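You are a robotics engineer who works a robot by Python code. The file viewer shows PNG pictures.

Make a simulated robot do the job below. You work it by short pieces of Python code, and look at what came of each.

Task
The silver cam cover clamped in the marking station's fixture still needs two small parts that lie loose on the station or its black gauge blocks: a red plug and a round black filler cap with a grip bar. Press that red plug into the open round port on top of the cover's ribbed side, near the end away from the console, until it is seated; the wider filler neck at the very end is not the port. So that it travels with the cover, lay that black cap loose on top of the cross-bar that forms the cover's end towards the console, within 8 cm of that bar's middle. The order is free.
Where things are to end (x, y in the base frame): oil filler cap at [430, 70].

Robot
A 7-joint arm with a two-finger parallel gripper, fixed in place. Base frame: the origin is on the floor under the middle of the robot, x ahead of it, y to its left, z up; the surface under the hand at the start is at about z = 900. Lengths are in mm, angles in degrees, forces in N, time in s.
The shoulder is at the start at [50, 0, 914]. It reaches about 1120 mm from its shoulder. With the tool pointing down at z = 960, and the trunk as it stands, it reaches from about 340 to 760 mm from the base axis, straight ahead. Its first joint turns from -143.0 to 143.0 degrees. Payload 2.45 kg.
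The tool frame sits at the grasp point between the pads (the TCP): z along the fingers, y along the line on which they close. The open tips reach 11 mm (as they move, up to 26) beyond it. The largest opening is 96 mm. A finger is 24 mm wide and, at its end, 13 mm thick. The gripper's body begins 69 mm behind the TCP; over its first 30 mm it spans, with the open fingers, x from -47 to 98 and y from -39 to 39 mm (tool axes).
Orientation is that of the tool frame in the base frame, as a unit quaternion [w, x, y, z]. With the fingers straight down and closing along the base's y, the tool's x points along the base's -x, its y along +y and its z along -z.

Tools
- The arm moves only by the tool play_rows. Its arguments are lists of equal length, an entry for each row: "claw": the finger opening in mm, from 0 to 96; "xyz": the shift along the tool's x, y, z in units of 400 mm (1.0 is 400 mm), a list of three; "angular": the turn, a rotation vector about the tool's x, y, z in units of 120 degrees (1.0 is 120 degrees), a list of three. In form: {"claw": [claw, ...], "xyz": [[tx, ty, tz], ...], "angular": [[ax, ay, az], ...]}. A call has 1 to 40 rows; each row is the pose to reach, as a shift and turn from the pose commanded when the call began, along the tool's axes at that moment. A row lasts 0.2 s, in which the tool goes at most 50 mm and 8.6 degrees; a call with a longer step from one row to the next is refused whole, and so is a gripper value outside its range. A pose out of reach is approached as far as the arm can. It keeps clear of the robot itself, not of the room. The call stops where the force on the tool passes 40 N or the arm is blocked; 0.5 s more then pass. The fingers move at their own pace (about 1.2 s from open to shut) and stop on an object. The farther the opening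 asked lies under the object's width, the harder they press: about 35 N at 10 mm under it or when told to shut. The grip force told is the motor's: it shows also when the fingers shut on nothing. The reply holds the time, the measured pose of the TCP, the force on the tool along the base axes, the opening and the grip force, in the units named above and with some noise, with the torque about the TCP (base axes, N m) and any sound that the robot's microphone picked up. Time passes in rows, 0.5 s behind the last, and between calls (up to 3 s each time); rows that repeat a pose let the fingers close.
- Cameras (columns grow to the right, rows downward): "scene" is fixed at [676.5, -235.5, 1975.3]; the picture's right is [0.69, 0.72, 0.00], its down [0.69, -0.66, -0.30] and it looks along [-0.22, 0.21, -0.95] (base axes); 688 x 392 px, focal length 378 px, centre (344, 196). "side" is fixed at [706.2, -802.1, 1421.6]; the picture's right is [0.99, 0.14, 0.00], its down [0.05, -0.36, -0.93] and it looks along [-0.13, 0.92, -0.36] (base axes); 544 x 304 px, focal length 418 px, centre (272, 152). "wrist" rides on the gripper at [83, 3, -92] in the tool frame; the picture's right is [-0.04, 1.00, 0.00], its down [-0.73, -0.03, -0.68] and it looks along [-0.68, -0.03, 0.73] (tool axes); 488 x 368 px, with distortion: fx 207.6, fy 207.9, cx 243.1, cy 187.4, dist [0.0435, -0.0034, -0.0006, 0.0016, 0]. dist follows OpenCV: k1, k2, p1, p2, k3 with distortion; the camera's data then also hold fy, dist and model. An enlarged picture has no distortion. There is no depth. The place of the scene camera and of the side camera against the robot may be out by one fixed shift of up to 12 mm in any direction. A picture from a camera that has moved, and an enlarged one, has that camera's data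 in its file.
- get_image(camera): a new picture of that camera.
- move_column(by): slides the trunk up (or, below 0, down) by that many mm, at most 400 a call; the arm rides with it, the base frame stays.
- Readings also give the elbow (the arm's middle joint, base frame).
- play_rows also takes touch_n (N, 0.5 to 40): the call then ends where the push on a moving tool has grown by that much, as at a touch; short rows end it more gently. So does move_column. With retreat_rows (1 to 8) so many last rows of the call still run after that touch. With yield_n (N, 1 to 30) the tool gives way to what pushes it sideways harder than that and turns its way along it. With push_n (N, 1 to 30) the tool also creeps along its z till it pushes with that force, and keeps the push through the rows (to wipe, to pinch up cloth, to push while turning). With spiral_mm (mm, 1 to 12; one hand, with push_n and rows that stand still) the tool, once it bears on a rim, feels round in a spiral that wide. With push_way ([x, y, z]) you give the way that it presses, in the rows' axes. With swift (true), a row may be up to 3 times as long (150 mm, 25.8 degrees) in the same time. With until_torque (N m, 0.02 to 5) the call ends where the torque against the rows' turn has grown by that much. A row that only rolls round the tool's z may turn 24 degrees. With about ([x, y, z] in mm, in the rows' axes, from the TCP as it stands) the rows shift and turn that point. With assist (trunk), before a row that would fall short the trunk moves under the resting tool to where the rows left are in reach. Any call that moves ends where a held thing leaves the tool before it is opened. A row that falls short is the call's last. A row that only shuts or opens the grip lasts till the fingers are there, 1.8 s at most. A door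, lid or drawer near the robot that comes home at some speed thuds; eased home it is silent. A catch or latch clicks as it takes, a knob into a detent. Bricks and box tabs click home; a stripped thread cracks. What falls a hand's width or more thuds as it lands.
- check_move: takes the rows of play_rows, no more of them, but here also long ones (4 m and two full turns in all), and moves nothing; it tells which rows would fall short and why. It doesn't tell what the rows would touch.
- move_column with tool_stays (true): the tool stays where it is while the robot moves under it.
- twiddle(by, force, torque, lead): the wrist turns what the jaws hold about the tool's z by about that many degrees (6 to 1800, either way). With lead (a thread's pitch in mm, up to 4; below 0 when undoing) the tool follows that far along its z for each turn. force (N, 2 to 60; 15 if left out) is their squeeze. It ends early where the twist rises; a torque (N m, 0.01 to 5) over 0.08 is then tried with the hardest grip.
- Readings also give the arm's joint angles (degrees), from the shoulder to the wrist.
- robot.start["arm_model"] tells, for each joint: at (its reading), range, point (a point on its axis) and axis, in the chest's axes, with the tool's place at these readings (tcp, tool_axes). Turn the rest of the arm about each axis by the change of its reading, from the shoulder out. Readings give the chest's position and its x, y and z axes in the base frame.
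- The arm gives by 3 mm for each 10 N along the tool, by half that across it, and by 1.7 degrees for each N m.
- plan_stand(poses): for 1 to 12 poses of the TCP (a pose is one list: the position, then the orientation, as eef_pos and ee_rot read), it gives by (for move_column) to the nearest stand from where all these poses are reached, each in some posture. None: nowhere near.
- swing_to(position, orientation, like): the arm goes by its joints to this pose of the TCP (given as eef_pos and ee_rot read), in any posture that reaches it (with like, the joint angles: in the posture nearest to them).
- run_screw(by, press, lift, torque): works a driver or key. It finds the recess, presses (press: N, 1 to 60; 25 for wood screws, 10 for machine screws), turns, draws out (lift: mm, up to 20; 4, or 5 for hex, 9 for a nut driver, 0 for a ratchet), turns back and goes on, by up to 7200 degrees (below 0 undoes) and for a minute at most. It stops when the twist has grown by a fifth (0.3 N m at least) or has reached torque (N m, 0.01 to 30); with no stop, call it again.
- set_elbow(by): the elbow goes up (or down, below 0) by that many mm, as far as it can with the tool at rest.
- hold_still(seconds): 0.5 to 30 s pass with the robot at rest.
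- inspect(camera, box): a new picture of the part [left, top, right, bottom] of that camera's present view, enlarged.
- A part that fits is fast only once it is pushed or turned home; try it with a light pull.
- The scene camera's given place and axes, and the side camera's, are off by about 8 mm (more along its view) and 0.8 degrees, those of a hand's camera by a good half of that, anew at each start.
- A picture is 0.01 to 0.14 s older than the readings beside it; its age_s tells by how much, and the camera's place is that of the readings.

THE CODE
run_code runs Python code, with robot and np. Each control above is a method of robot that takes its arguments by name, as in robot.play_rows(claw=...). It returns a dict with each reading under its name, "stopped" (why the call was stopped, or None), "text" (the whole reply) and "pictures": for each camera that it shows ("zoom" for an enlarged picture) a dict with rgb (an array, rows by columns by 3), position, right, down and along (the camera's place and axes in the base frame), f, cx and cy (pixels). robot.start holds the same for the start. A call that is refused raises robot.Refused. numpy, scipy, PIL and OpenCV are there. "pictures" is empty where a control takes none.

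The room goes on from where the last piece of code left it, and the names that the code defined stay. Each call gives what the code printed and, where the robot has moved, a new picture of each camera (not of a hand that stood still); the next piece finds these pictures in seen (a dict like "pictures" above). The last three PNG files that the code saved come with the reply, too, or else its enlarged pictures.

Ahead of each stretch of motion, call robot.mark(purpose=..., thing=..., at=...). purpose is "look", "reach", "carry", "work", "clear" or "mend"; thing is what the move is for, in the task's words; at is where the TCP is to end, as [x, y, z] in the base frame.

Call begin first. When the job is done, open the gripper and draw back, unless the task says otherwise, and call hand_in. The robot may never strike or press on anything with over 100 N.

Request:
begin()

```text
The code runs in /workdir/runs/start0.
clock: 0.0
eef_pos: [389.5, 305.5, 1226.7]
ee_rot: [-0.001, -0.001, 1.0, 0.0]
contact_force: [-0.4, 0.5, 0.1]
wrist_torque: [0.01, -0.03, 0.02]
opening: 95.7
grip_force: 0.1
joint angles: [-37.2, 5.4, -2.7, 14.3, 5.3, 35.5, 40.2]
elbow: [210.8, 155.5, 1482.2]
trunk travel left (down, up): [-574.0, 66.0]
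chest position: [-0.7, -0.5, 1000.0]
chest axes: [[1.0, -0.0002, 0.0], [0.0002, 1.0, -0.0002], [0.0, 0.0002, 1.0]]
at 0 s; pictures: scene, wrist, side
```

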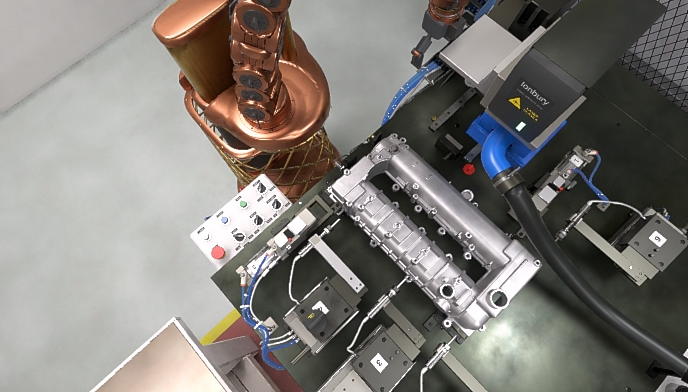

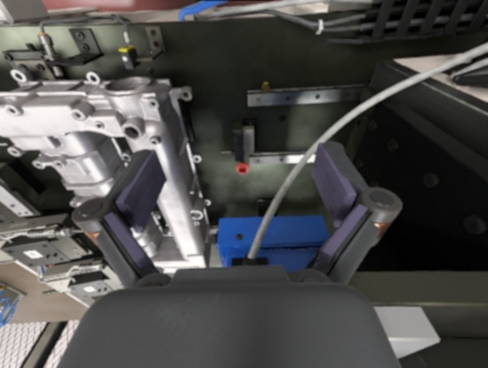

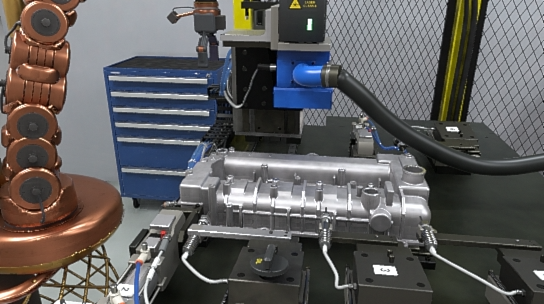

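```python
from PIL import Image
import json
print({k:v for k,v in robot.start.items() if k not in('pictures',)})
for k,p in robot.start['pictures'].items():
    print(k,{a:b for a,b in p.items() if a!='rgb'})
def Z(cam,box,name):
    r=robot.inspect(camera=cam,box=box)
    p=r['pictures']['zoom']
    Image.fromarray(p['rgb']).save(name+'.png')
    print(name,p['rgb'].shape,{a:b for a,b in p.items() if a!='rgb'})
    return p
z1=Z('scene',[320,110,560,350],'z1')
z2=Z('scene',[420,120,510,200],'z2')
z3=Z('scene',[275,265,375,355],'z3')
```

```text
{'stopped': None, 'text': 'clock: 0.0\neef_pos: [389.5, 305.5, 1226.7]\nee_rot: [-0.001, -0.001, 1.0, 0.0]\ncontact_force: [-0.4, 0.5, 0.1]\nwrist_torque: [0.01, -0.03, 0.02]\nopening: 95.7\ngrip_force: 0.1\njoint angles: [-37.2, 5.4, -2.7, 14.3, 5.3, 35.5, 40.2]\nelbow: [210.8, 155.5, 1482.2]\ntrunk travel left (down, up): [-574.0, 66.0]\nchest position: [-0.7, -0.5, 1000.0]\nchest axes: [[1.0, -0.0002, 0.0], [0.0002, 1.0, -0.0002], [0.0, 0.0002, 1.0]]', 'clock': 0.0, 'eef_pos': [389.5, 305.5, 1226.7], 'ee_rot': [-0.001, -0.001, 1.0, 0.0], 'contact_force': [-0.4, 0.5, 0.1], 'wrist_torque': [0.01, -0.03, 0.02], 'opening': 95.7, 'grip_force': 0.1, 'joint angles': [-37.2, 5.4, -2.7, 14.3, 5.3, 35.5, 40.2], 'elbow': [210.8, 155.5, 1482.2], 'trunk travel left (down, up)': [-574.0, 66.0], 'chest position': [-0.7, -0.5, 1000.0], 'chest axes': [[1.0, -0.0002, 0.0], [0.0002, 1.0, -0.0002], [0.0, 0.0002, 1.0]], 'arm_model': {'at': [-37.19, 5.44, -2.66, 14.28, 5.31, 35.47, 40.21], 'range': [[-141.0, 141.0], [-24.0, 37.0], [-36.0, 36.0], [-17.0, 37.0], [-164.0, 164.0], [-39.0, 39.0], [-172.0, 172.0]], 'point': [[50.0, -0.2, -84.9], [65.8, 11.7, 137.9], [95.0, 37.9, 271.6], [211.5, 155.3, 482.6], [262.6, 198.5, 502.3], [389.1, 305.4, 440.2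], [389.1, 305.4, 380.2]], 'axis': [[0.0, 0.0002, -1.0], [-1.8133, 2.39, 0.0005], [1.5291, 1.1602, -0.5619], [-2.4903, 3.11, -0.3551], [0.7328, 0.619, 0.2827], [-1.936, 2.2917, 0.0001], [0.0001, 0.0001, -1.0]], 'slides': [False, False, False, False, False, False, False], 'tcp': [389.2, 305.4, 228.6], 'tool_axes': [[-1.0, 0.0004, -0.0001], [0.0004, 1.0, 0.0001], [0.0001, 0.0001, -1.0]]}}
scene {'position': array([ 676.5, -235.5, 1975.3]), 'right': array([0.6941, 0.7199, 0.    ]), 'down': array([ 0.6869, -0.6622, -0.2994]), 'along': array([-0.2155,  0.2078, -0.9541]), 'f': 378.3, 'cx': 344.0, 'cy': 196.0, 'age_s': 0.021}
wrist {'position': array([ 305.1,  309.2, 1319.5]), 'right': array([ 3.940e-02,  9.992e-01, -5.000e-04]), 'down': array([ 0.7329, -0.0285,  0.6797]), 'along': array([ 0.6792, -0.0272, -0.7335]), 'f': 207.6, 'cx': 243.1, 'cy': 187.4, 'fy': 207.9, 'dist': array([ 0.0435, -0.0034, -0.0006,  0.0016,  0.    ]), 'model': 'radial', 'age_s': 0.026}
side {'position': array([ 706.2, -802.1, 1421.6]), 'right': array([0.9897, 0.143 , 0.    ]), 'down': array([ 0.0514, -0.356 , -0.9331]), 'along': array([-0.1335,  0.9235, -0.3597]), 'f': 417.6, 'cx': 272.0, 'cy': 152.0, 'age_s': 0.018}
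z1 (392, 688, 3) {'position': array([ 676.5, -235.5, 1975.3]), 'right': array([0.6941, 0.7199, 0.    ]), 'down': array([ 0.6869, -0.6622, -0.2994]), 'along': array([-0.2155,  0.2078, -0.9541]), 'f': 617.9, 'cx': 187.2, 'cy': 140.5, 'age_s': 0.021}
z2 (392, 688, 3) {'position': array([ 676.5, -235.5, 1975.3]), 'right': array([0.6941, 0.7199, 0.    ]), 'down': array([ 0.6869, -0.6622, -0.2994]), 'along': array([-0.2155,  0.2078, -0.9541]), 'f': 1853.8, 'cx': -248.9, 'cy': 372.4, 'age_s': 0.021}
z3 (392, 688, 3) {'position': array([ 676.5, -235.5, 1975.3]), 'right': array([0.6941, 0.7199, 0.    ]), 'down': array([ 0.6869, -0.6622, -0.2994]), 'along': array([-0.2155,  0.2078, -0.9541]), 'f': 1647.8, 'cx': 426.8, 'cy': -300.5, 'age_s': 0.021}
at 0 s; pictures: z1.png, z2.png, z3.png
```

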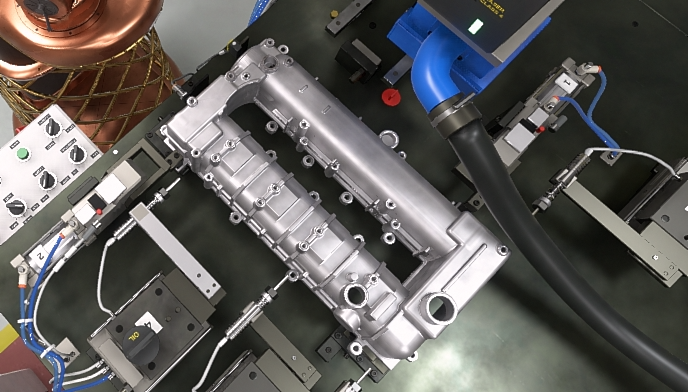

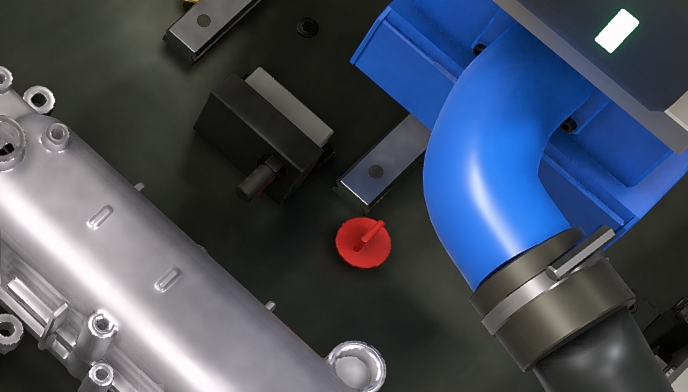

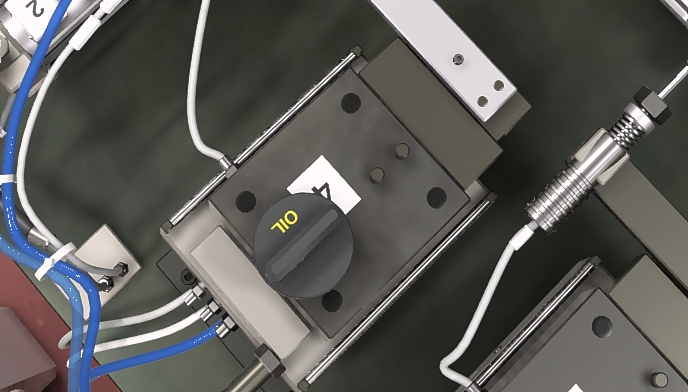

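```python
z4=Z('scene',[420,255,535,320],'z4')
z5=Z('side',[340,150,440,240],'z5')
z6=Z('side',[225,235,315,290],'z6')
```

```text
z4 (392, 688, 3) {'position': array([ 676.5, -235.5, 1975.3]), 'right': array([0.6941, 0.7199, 0.    ]), 'down': array([ 0.6869, -0.6622, -0.2994]), 'along': array([-0.2155,  0.2078, -0.9541]), 'f': 2263.4, 'cx': -454.7, 'cy': -351.4, 'age_s': 0.021}
z5 (304, 544, 3) {'position': array([ 706.2, -802.1, 1421.6]), 'right': array([0.9897, 0.143 , 0.    ]), 'down': array([ 0.0514, -0.356 , -0.9331]), 'along': array([-0.1335,  0.9235, -0.3597]), 'f': 1410.6, 'cx': -126.6, 'cy': 6.8, 'age_s': 0.018}
z6 (304, 544, 3) {'position': array([ 706.2, -802.1, 1421.6]), 'right': array([0.9897, 0.143 , 0.    ]), 'down': array([ 0.0514, -0.356 , -0.9331]), 'along': array([-0.1335,  0.9235, -0.3597]), 'f': 2308.3, 'cx': 283.1, 'cy': -458.8, 'age_s': 0.018}
at 0 s; pictures: z4.png, z5.png, z6.png
```

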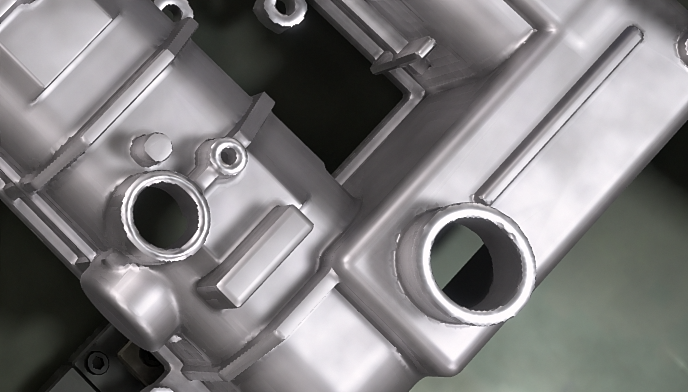

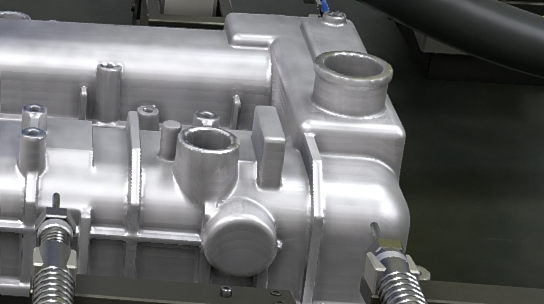

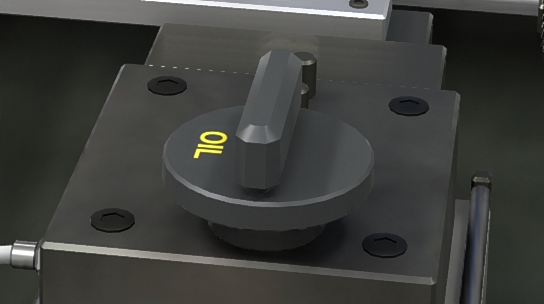

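```python
z7=Z('wrist',[200,135,284,198],'z7')
z8=Z('scene',[315,125,430,215],'z8')
z9=Z('side',[165,130,275,230],'z9')
```

```text
z7 (372, 488, 3) {'position': array([ 305.1,  309.2, 1319.5]), 'right': array([ 3.940e-02,  9.992e-01, -5.000e-04]), 'down': array([ 0.7329, -0.0285,  0.6797]), 'along': array([ 0.6792, -0.0272, -0.7335]), 'f': 1207.9, 'cx': 250.5, 'cy': 307.1, 'age_s': 0.026}
z8 (392, 688, 3) {'position': array([ 676.5, -235.5, 1975.3]), 'right': array([0.6941, 0.7199, 0.    ]), 'down': array([ 0.6869, -0.6622, -0.2994]), 'along': array([-0.2155,  0.2078, -0.9541]), 'f': 1647.8, 'cx': 219.9, 'cy': 309.2, 'age_s': 0.021}
z9 (304, 544, 3) {'position': array([ 706.2, -802.1, 1421.6]), 'right': array([0.9897, 0.143 , 0.    ]), 'down': array([ 0.0514, -0.356 , -0.9331]), 'along': array([-0.1335,  0.9235, -0.3597]), 'f': 1269.6, 'cx': 430.1, 'cy': 66.9, 'age_s': 0.018}
at 0 s; pictures: z7.png, z8.png, z9.png
```

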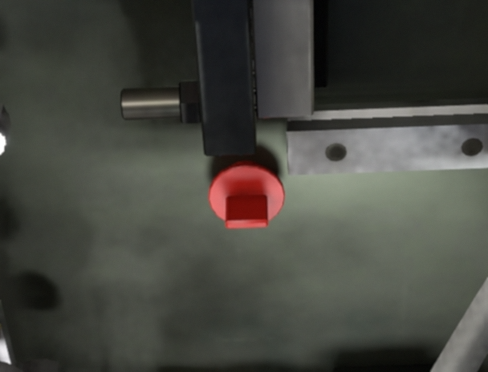

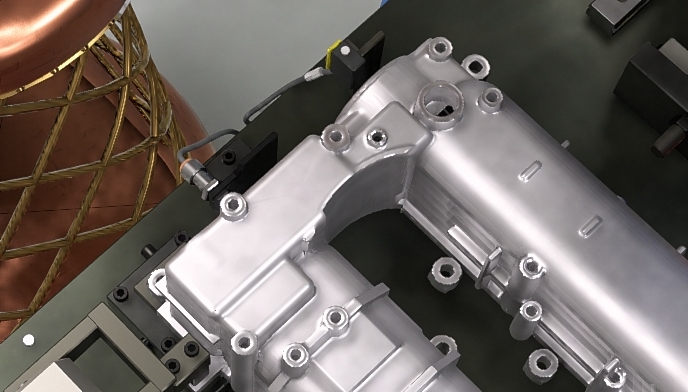

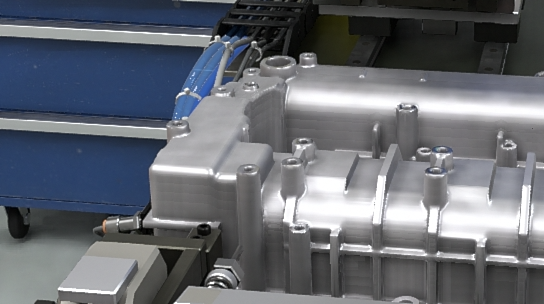

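```python
import cv2
from scipy.spatial.transform import Rotation as Rot
np.set_printoptions(precision=1,suppress=True)
def ray(p,u,v):
    if 'dist' in p and p.get('dist') is not None:
        K=np.array([[p['f'],0,p['cx']],[0,p.get('fy',p['f']),p['cy']],[0,0,1]])
        x,y=cv2.undistortPoints(np.array([[[u,v]]],float),K,np.array(p['dist'])).ravel()
    else:
        x=(u-p['cx'])/p['f'];y=(v-p['cy'])/p['f']
    d=np.array(p['along'])+x*np.array(p['right'])+y*np.array(p['down'])
    return np.array(p['position'],float),d/np.linalg.norm(d)
def tri(*obs):
    A=np.zeros((3,3));b=np.zeros(3);rs=[]
    for p,u,v in obs:
        o,d=ray(p,u,v);M=np.eye(3)-np.outer(d,d);A+=M;b+=M@o;rs.append((o,M))
    X=np.linalg.solve(A,b)
    return X,[round(float(np.linalg.norm(M@(X-o))),1) for o,M in rs]
def atz(p,u,v,z):
    o,d=ray(p,u,v);return o+d*(z-o[2])/d[2]
def proj(p,X):
    d=np.array(X,float)-p['position']
    x=d@p['right']/(d@p['along']);y=d@p['down']/(d@p['along'])
    if p.get('dist') is not None:
        k1,k2,p1,p2,k3=p['dist'];r2=x*x+y*y;s=1+k1*r2+k2*r2**2+k3*r2**3
        x,y=x*s+2*p1*x*y+p2*(r2+2*x*x),y*s+p1*(r2+2*y*y)+2*p2*x*y
    return np.array([p['cx']+p['f']*x,p['cy']+p.get('fy',p['f'])*y])
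print('port',tri((z4,166,217),(z5,209,139)))
print('neck',tri((z4,479,264),(z5,353,66)))
print('plug disc',tri((z2,363,242),(z7,247,196)))
print('plug tab top',tri((z2,373,231),(z7,247,224)))
print('cap OIL',tri((z3,286,222),(z6,211,145)))
print('screws',tri((z3,351,103),(z6,167,85)),tri((z3,436,198),(z6,409,105)),tri((z3,246,202),(z6,112,219)),tri((z3,332,301),(z6,385,244)))
print('bar boss',tri((z8,233,205),(z9,179,124)))
print('bar big boss',tri((z8,438,103),(z9,279,62)))
print('bar boss2',tri((z8,335,137),(z9,222,89)))
print('bar boss3',tri((z8,243,342),(z9,248,168)))
w1=Z('wrist',[0,50,200,200],'w1')
w2=Z('wrist',[170,60,400,290],'w2')
s1=Z('side',[190,0,400,150],'s1')
```

```text
port (array([ 803.2,  -19. , 1043.4]), [6.6, 6.6])
neck (array([ 895.4,   49.5, 1067.7]), [6.7, 6.7])
plug disc (array([628.7, 307.5, 915.9]), [16.4, 16.4])
plug tab top (array([629.1, 307.5, 934.1]), [16.3, 16.3])
cap OIL (array([ 619.7, -292.6, 1049.4]), [6.5, 6.5])
screws (array([ 595.3, -225. , 1020.1]), [7.6, 7.6]) (array([ 666.8, -225.5, 1020.6]), [6.3, 6.3]) (array([ 595.1, -302.8, 1030.5]), [7.2, 7.2]) (array([ 666.8, -302.9, 1030.6]), [5.6, 5.6])
bar boss (array([ 413.9,   15.5, 1047.4]), [11.2, 11.2])
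bar big boss (array([ 452.9,  153.9, 1046.1]), [11.2, 11.2])
bar boss2 (array([ 423.7,   92.2, 1044.8]), [12.0, 12.0])
bar boss3 (array([ 479.8,  -38.6, 1042.4]), [10.1, 10.1])
w1 (372, 488, 3) {'position': array([ 305.1,  309.2, 1319.5]), 'right': array([ 0.,  1., -0.]), 'down': array([ 0.7, -0. ,  0.7]), 'along': array([ 0.7, -0. , -0.7]), 'f': 525.7, 'cx': 592.5, 'cy': 340.5, 'age_s': 0.026}
w2 (372, 488, 3) {'position': array([ 305.1,  309.2, 1319.5]), 'right': array([ 0.,  1., -0.]), 'down': array([ 0.7, -0. ,  0.7]), 'along': array([ 0.7, -0. , -0.7]), 'f': 341.8, 'cx': 177.9, 'cy': 205.5, 'age_s': 0.026}
s1 (304, 544, 3) {'position': array([ 706.2, -802.1, 1421.6]), 'right': array([1. , 0.1, 0. ]), 'down': array([ 0.1, -0.4, -0.9]), 'along': array([-0.1,  0.9, -0.4]), 'f': 846.4, 'cx': 225.4, 'cy': 308.1, 'age_s': 0.018}
at 0 s; pictures: w1.png, w2.png, s1.png
```

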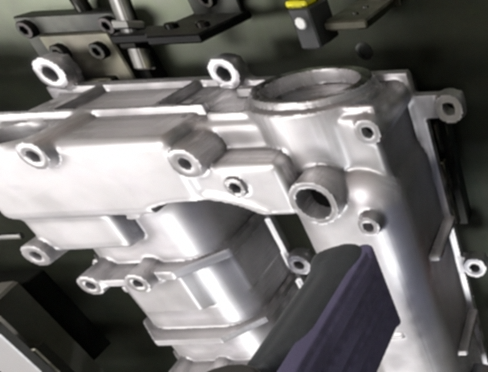

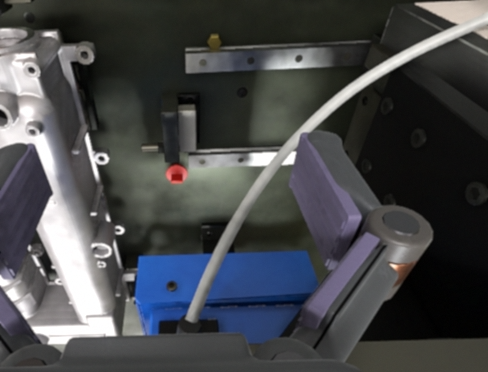

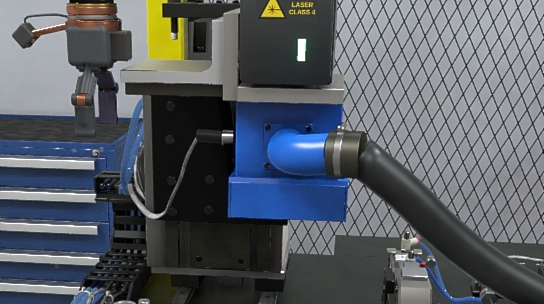

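```python
np.set_printoptions(precision=2,suppress=True)
def mosaic(cam,S=6,region=None):
    base=robot.get_image(camera=cam)['pictures'][cam]
    H,W=base['rgb'].shape[:2]
    f=base['f']*S;cx=base['cx']*S;cy=base['cy']*S
    out=np.zeros((H*S,W*S,3),np.float32);wt=np.zeros((H*S,W*S),np.float32)
    bw=int(np.ceil(W/S))+1;bh=int(np.ceil(H/S))+1
    l,t,r,b=region or (0,0,W,H)
    nx=max(1,int(np.ceil((r-l-bw)/(bw*0.85)))+1);ny=max(1,int(np.ceil((b-t-bh)/(bh*0.85)))+1)
    for x in np.linspace(l,max(l,r-bw),nx):
        for y in np.linspace(t,max(t,b-bh),ny):
            x=int(x);y=int(y)
            p=robot.inspect(camera=cam,box=[x,y,x+bw,y+bh])['pictures']['zoom']
            s=f/p['f']
            M=np.array([[s,0,cx-s*p['cx']+0.5*s-0.5],[0,s,cy-s*p['cy']+0.5*s-0.5]])
            h,w=p['rgb'].shape[:2]
            m=np.outer(np.minimum(np.arange(h),np.arange(h)[::-1]),np.minimum(np.arange(w),np.arange(w)[::-1])).astype(np.float32)
            mm=cv2.warpAffine(m,M,(W*S,H*S))
            out+=cv2.warpAffine(p['rgb'].astype(np.float32),M,(W*S,H*S),flags=cv2.INTER_CUBIC,borderMode=cv2.BORDER_REPLICATE)*mm[...,None];wt+=mm
    rgb=np.clip(out/np.maximum(wt,1e-6)[...,None],0,255).astype(np.uint8)
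    return dict(rgb=rgb,position=p['position'],right=p['right'],down=p['down'],along=p['along'],f=f,cx=cx,cy=cy,cam=cam)
import time
t=time.time()
SC0=mosaic('scene');SD0=mosaic('side');print(time.time()-t)
W0=mosaic('wrist',S=4);print(time.time()-t)
r=robot.get_image(camera='wrist');print(r['text'])
Image.fromarray(SC0['rgb']).resize((2064,1176),Image.LANCZOS).save('SC0.png')
Image.fromarray(SD0['rgb']).resize((1632,912),Image.LANCZOS).save('SD0.png')
Image.fromarray(W0['rgb']).save('W0.png')
```

```text
110.62465810775757
136.12170720100403
taken
at 0 s; pictures: SD0.png, W0.png
```

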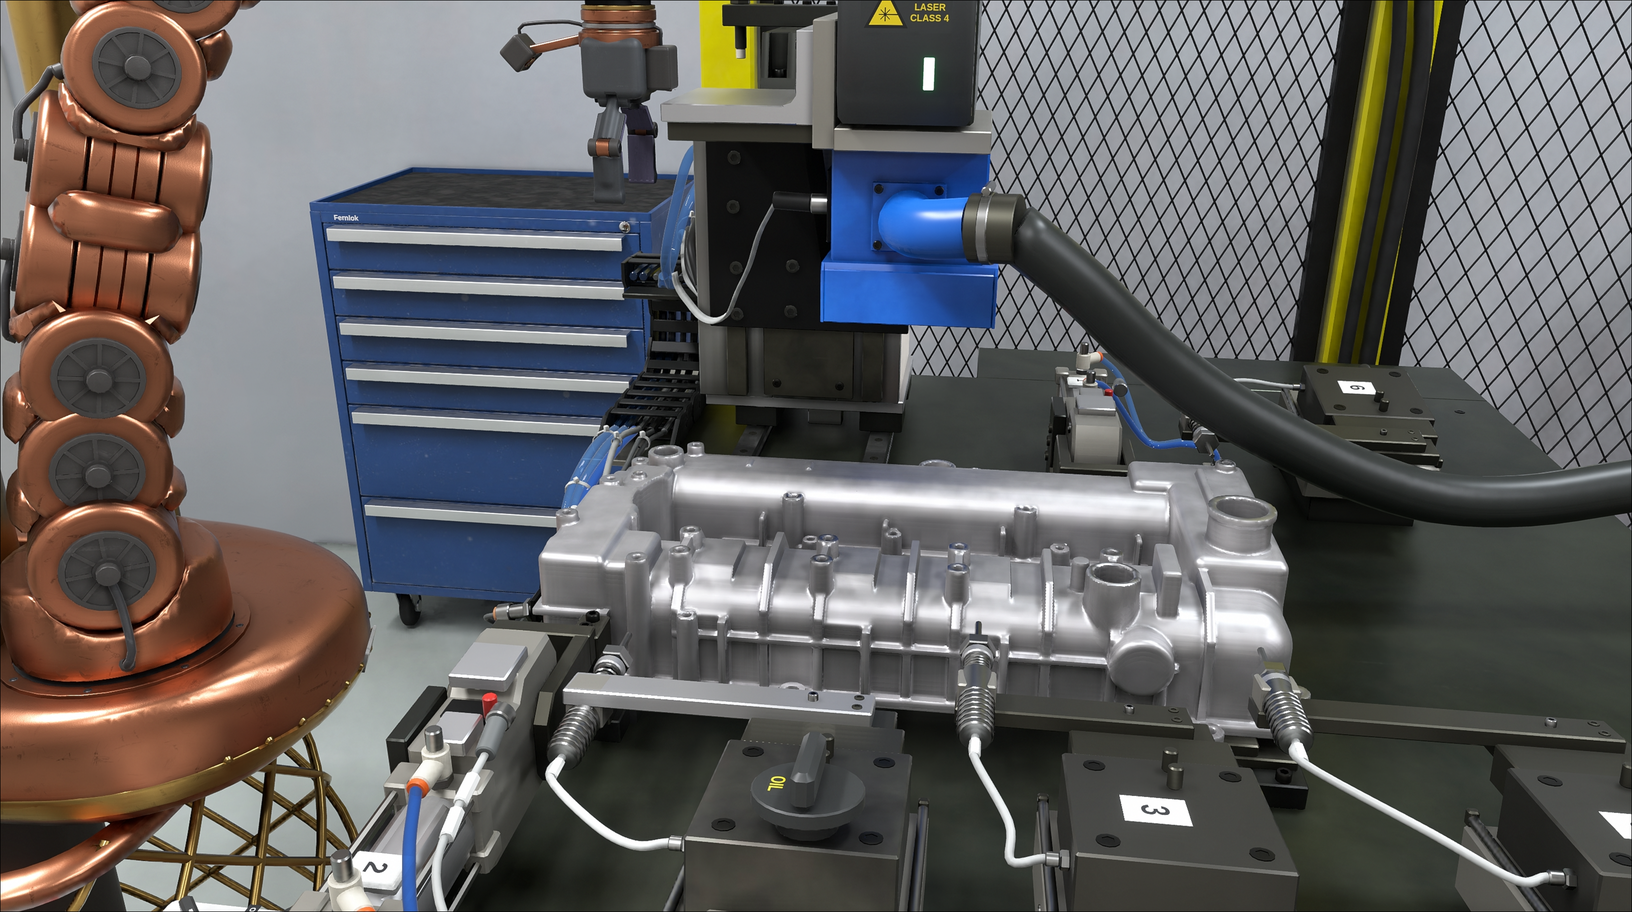

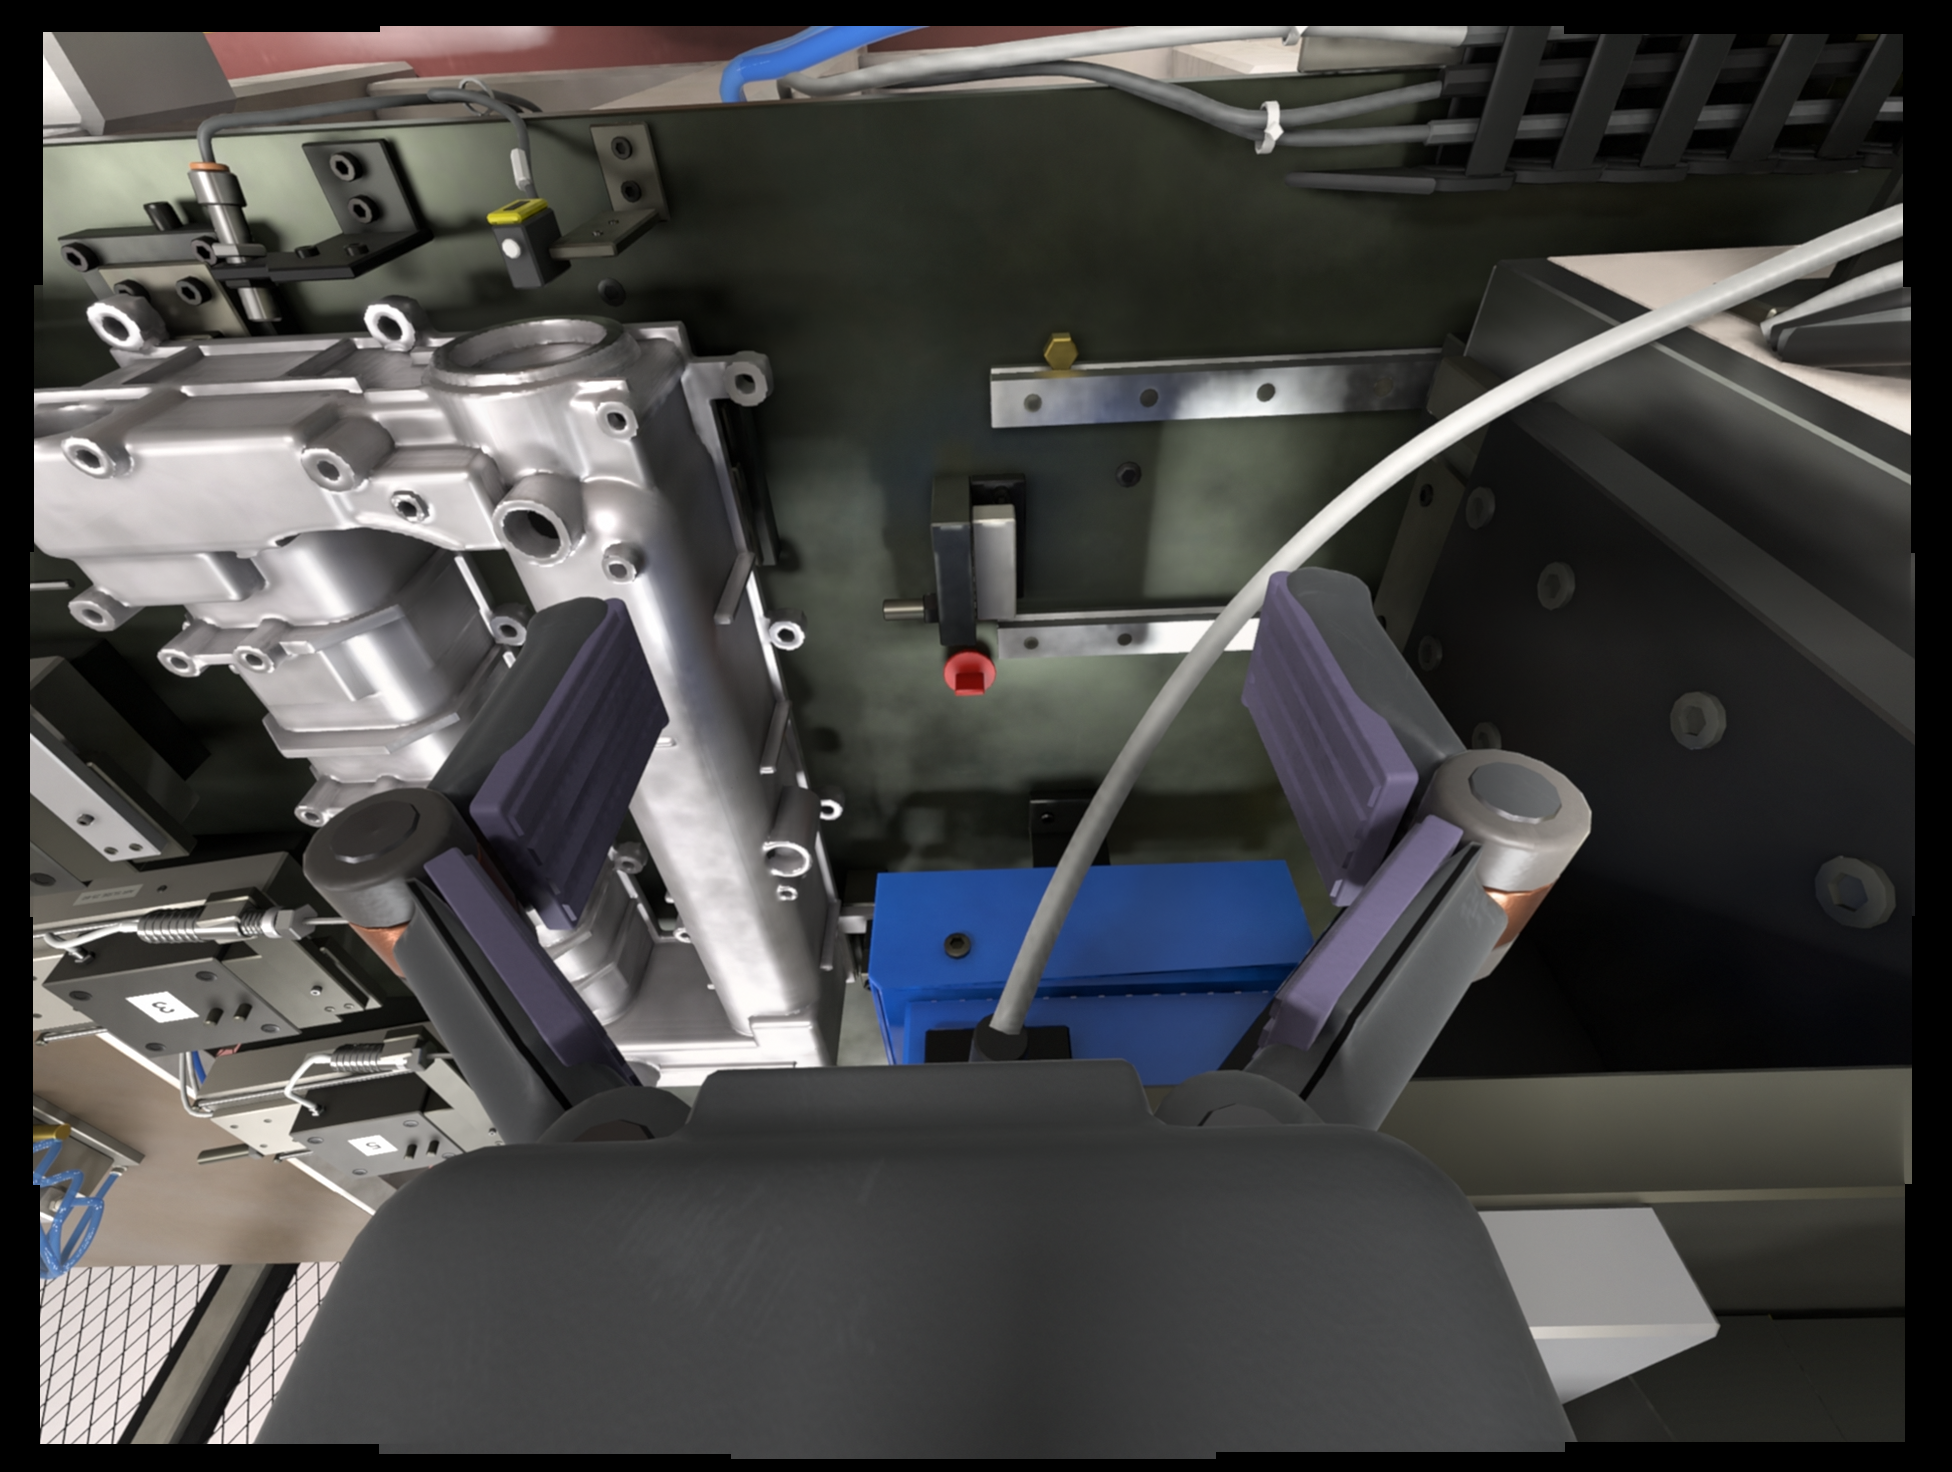

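View /workdir/runs/start0/SC0.png

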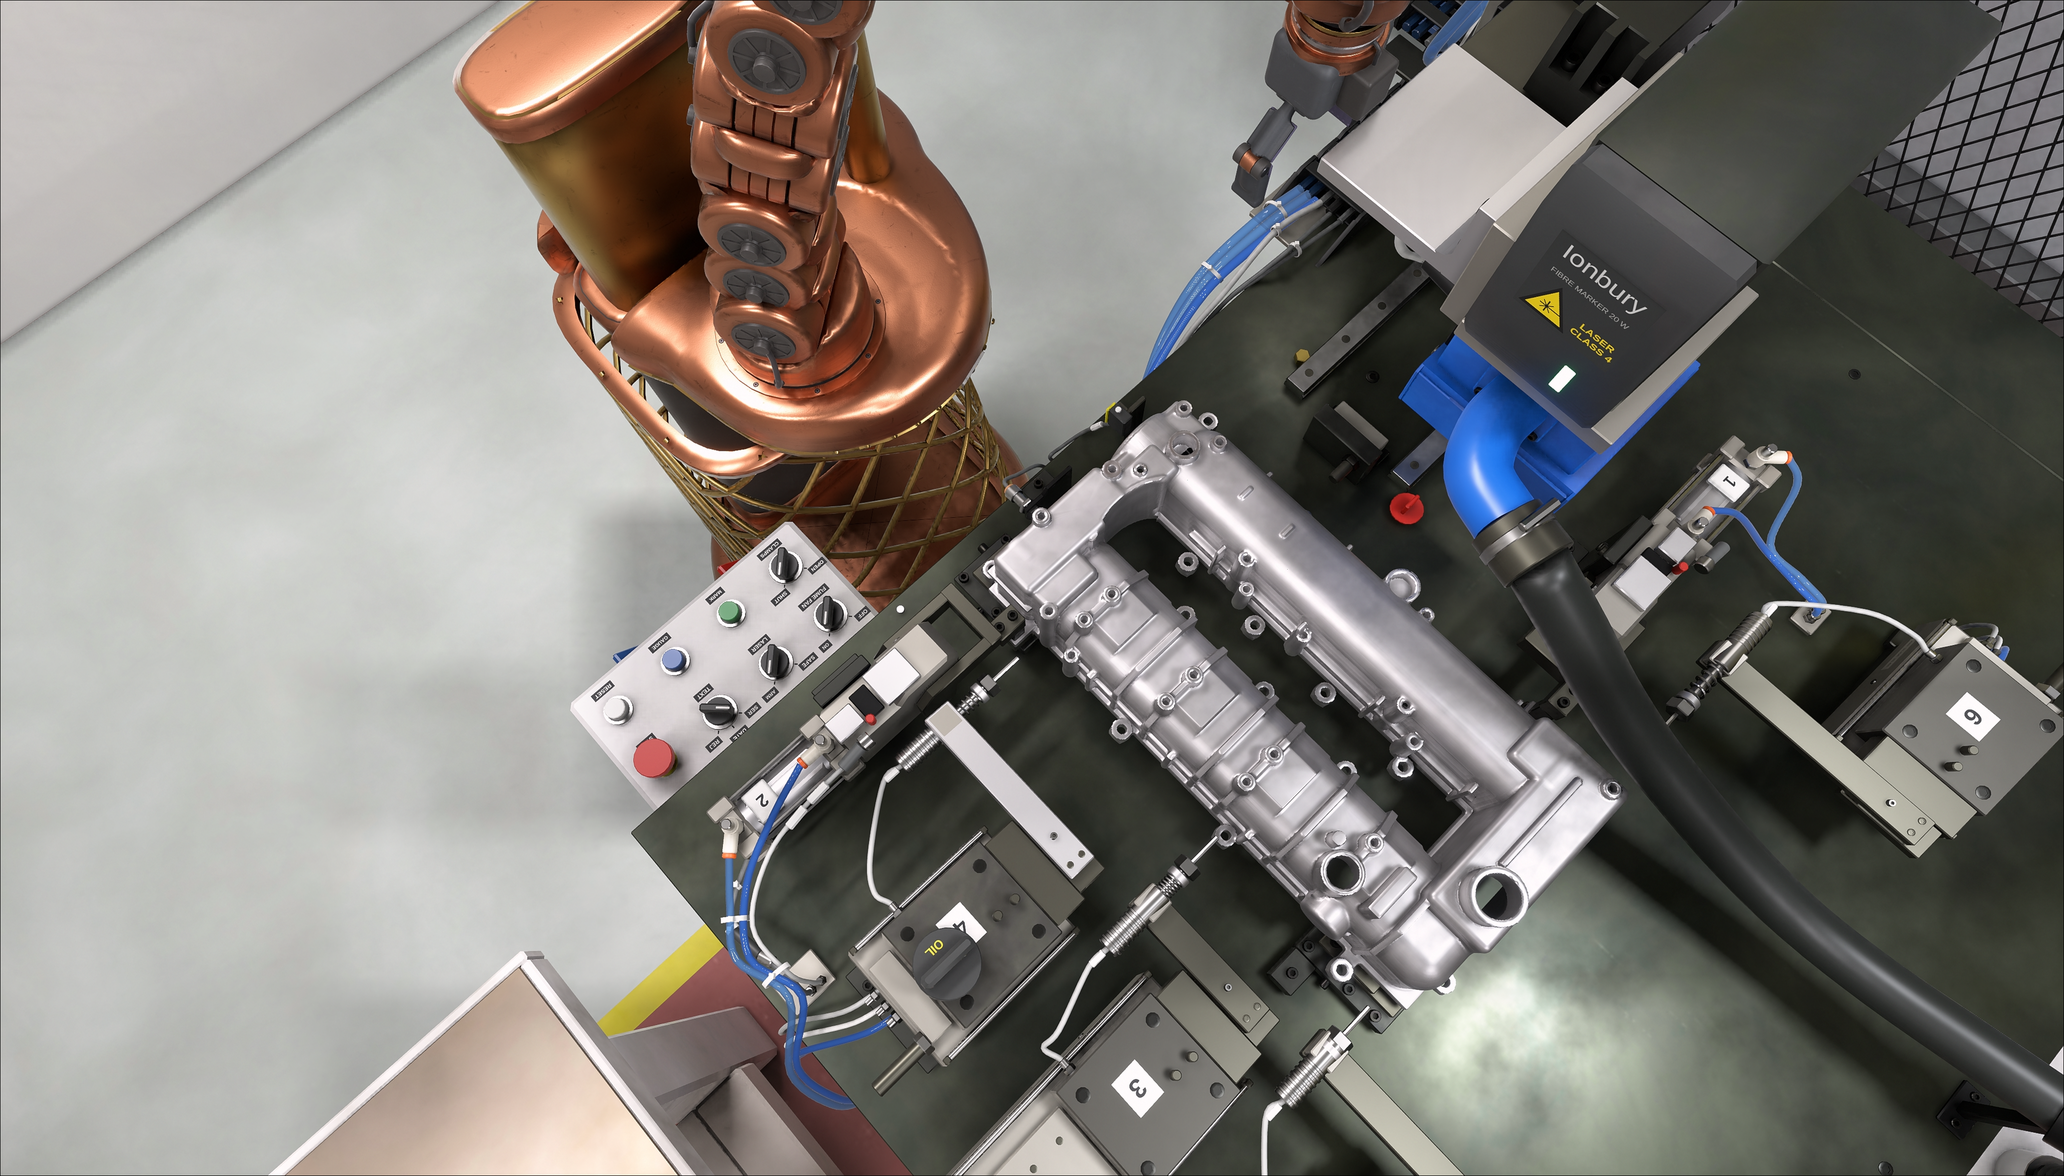

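```python
def crop(p,l,t,w,h,name,s=1,gam=1.0):
    a=p['rgb'][t:t+h,l:l+w]
    if gam!=1: a=(255*(a/255.)**gam).astype(np.uint8)
    im=Image.fromarray(a)
    if s!=1: im=im.resize((int(a.shape[1]*s),int(a.shape[0]*s)),Image.BICUBIC)
    im.save(name+'.png')
def sheet(items,name,half=40,s=3,cols=6,gam=1.0):
    # items: (label,p,u,v) continuous pixel coordinates (pixel centre = +0.5)
    n=len(items);rows=(n+cols-1)//cols;T=2*half*s
    out=np.zeros((rows*T,cols*T,3),np.uint8)
    for i,(lab,p,u,v) in enumerate(items):
        M=np.array([[s,0,T/2-0.5-s*(u-0.5)],[0,s,T/2-0.5-s*(v-0.5)]],float)
        a=cv2.warpAffine(p['rgb'],M,(T,T),flags=cv2.INTER_CUBIC)
        a=(255*(a/255.)**gam).astype(np.uint8)
        c=T//2
        cv2.line(a,(c-8,c),(c+8,c),(0,255,0),1);cv2.line(a,(c,c-8),(c,c+8),(0,255,0),1)
        cv2.putText(a,lab,(3,14),cv2.FONT_HERSHEY_SIMPLEX,0.45,(255,255,0),1)
        a[0]=255;a[:,0]=255
        out[(i//cols)*T:(i//cols+1)*T,(i%cols)*T:(i%cols+1)*T]=a
    Image.fromarray(out).save(name+'.png')
crop(SC0,1940,660,1000,720,'c1',s=1.5,gam=0.8)
crop(SC0,2400,0,500,450,'c2',s=2,gam=0.7)
crop(SD0,960,0,500,450,'c3',s=2,gam=0.7)
```

```text
at 0 s; pictures: c1.png, c2.png, c3.png
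```

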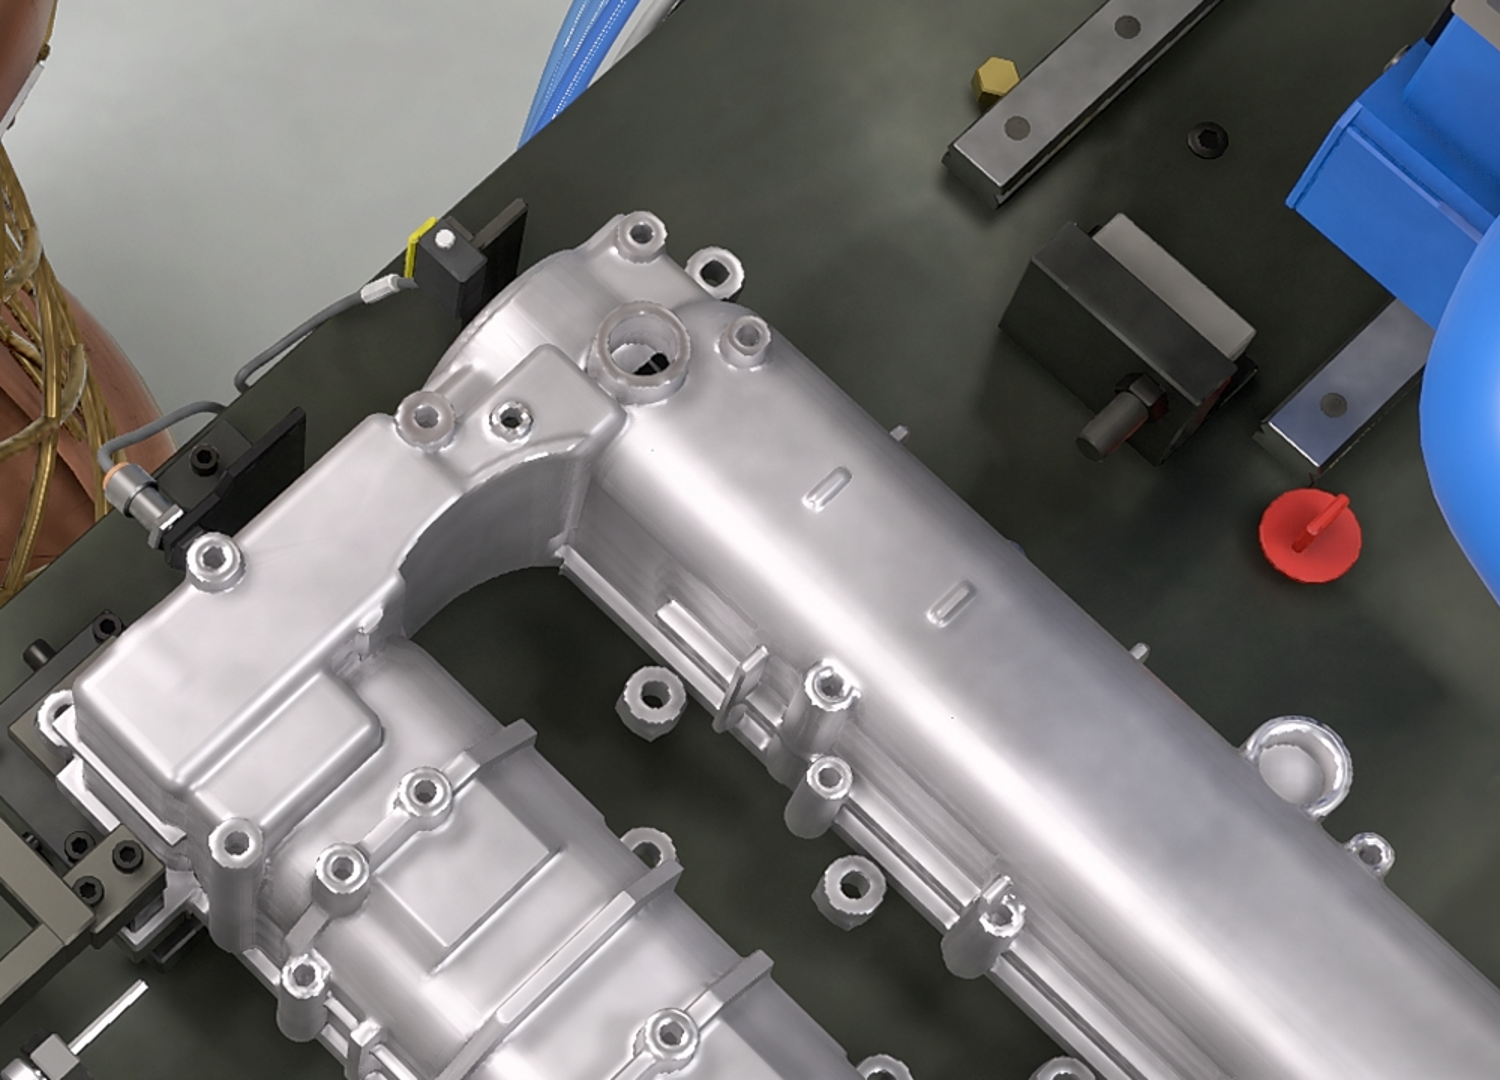

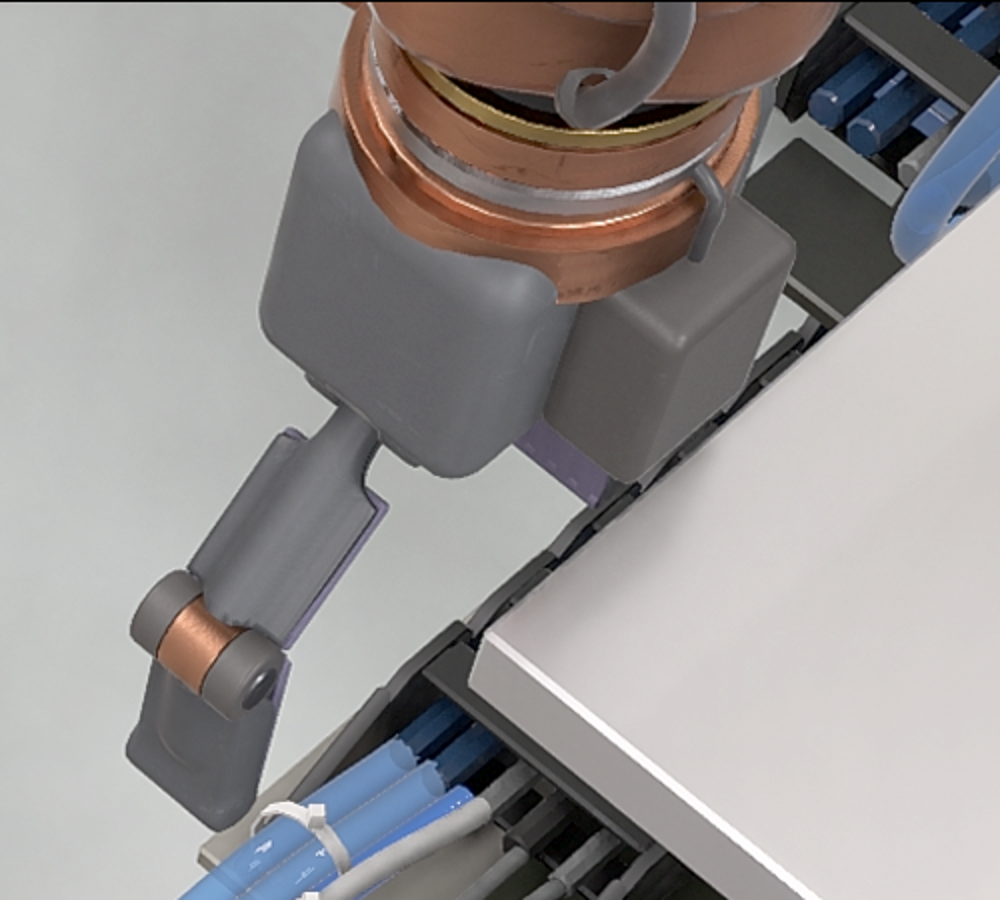

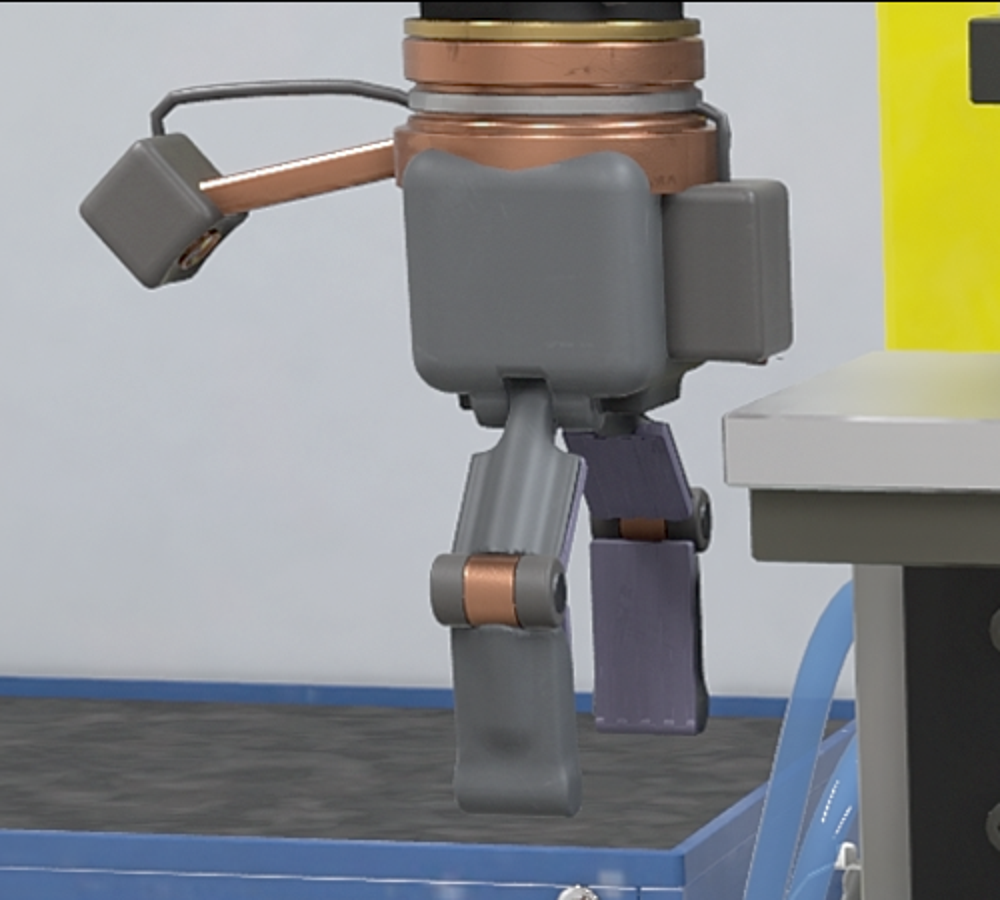

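```python
c1=lambda u,v:(1940+u/1.5,660+v/1.5)
x2=lambda u,v:(2*u+1,2*v+1)
OBS={}
def add(n,**k):
    OBS.setdefault(n,{}).update(k)
add('b1',SC0=c1(213,556),W0=(87,456),SD0=x2(567,513))
add('b2',SC0=c1(426,416),W0=(325,467),SD0=x2(612,479))
add('b3',SC0=c1(510,417),W0=(407,507),SD0=x2(638,474))
add('b4',SC0=c1(645,343),W0=(531,531),SD0=x2(665,452))
add('b5',SC0=c1(643,232),W0=(617,420),SD0=x2(640,461))
add('b6',SC0=c1(748,334),W0=(619,568),SD0=x2(696,446))
add('b7',SC0=c1(236,841),W0=(90,613),SD0=x2(637,557))
add('b8',SC0=c1(342,866),W0=(177,661),SD0=x2(680,549))
add('b9',SC0=c1(425,790),W0=(253,658),SD0=x2(691,530))
add('ear',SC0=c1(716,272),W0=(745,382))
add('brass',SC0=c1(997,76),W0=(1061,352))
add('r11',SC0=c1(1017,127),W0=(1033,402))
add('r12',SC0=c1(1127,27),W0=(1149,397))
add('r21',SC0=c1(1333,404),W0=(1031,643))
add('scr',SC0=c1(1208,138),W0=(1128,474))
add('wdot',SC0=c1(445,238),W0=(511,248))
add('sport',SC0=c1(1300,765),W0=(786,858))
add('ssm',SC0=c1(1372,853),W0=(786,892))
for i,(a,b,c) in enumerate(zip([(1153,1020),(1217,1090),(1082,1095),(1146,1166)],[(1093,765),(1230,776),(1108,840),(1262,854)],[(205,975),(270,1027),(80,995),(153,1046)])):
    add('g3%d'%i,SC0=x2(*a),SD0=x2(*b),W0=c)
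for i,(a,b) in enumerate(zip([(979,866),(1038,931),(907,933),(966,1002)],[(753,751),(884,762),(723,824),(871,838)])):
    add('g4%d'%i,SC0=x2(*a),SD0=x2(*b))
for i,(a,b) in enumerate(zip([(1973,666),(2044,723),(1911,731),(1983,792)],[(1322,371),(1395,375),(1338,406),(1416,410)])):
    add('g6%d'%i,SC0=x2(*a),SD0=x2(*b))
add('port',SC0=x2(1343,872),SD0=x2(1112,573))
add('neck',SC0=x2(1500,896),SD0=x2(1241,508))
add('farb',SC0=x2(1612,789),SD0=x2(1225,465))
add('led',SC0=x2(1562,378),SD0=x2(929,73))
add('star',SC0=x2(1547,306),SD0=x2(885,14))
add('red2',SC0=x2(870,719),SD0=x2(489,697))
add('tcorner',SC0=(2400+492/2,633/2),SD0=(960+725/2,416/2))
VIEWS={'SC0':SC0,'SD0':SD0,'W0':W0}
for v in VIEWS:
    sheet([(n,VIEWS[v],*o[v]) for n,o in OBS.items() if v in o],'sh_'+v,half=30,s=3,cols=8,gam=0.8)
```

```text
at 0 s; pictures: sh_SC0.png, sh_SD0.png, sh_W0.png
```

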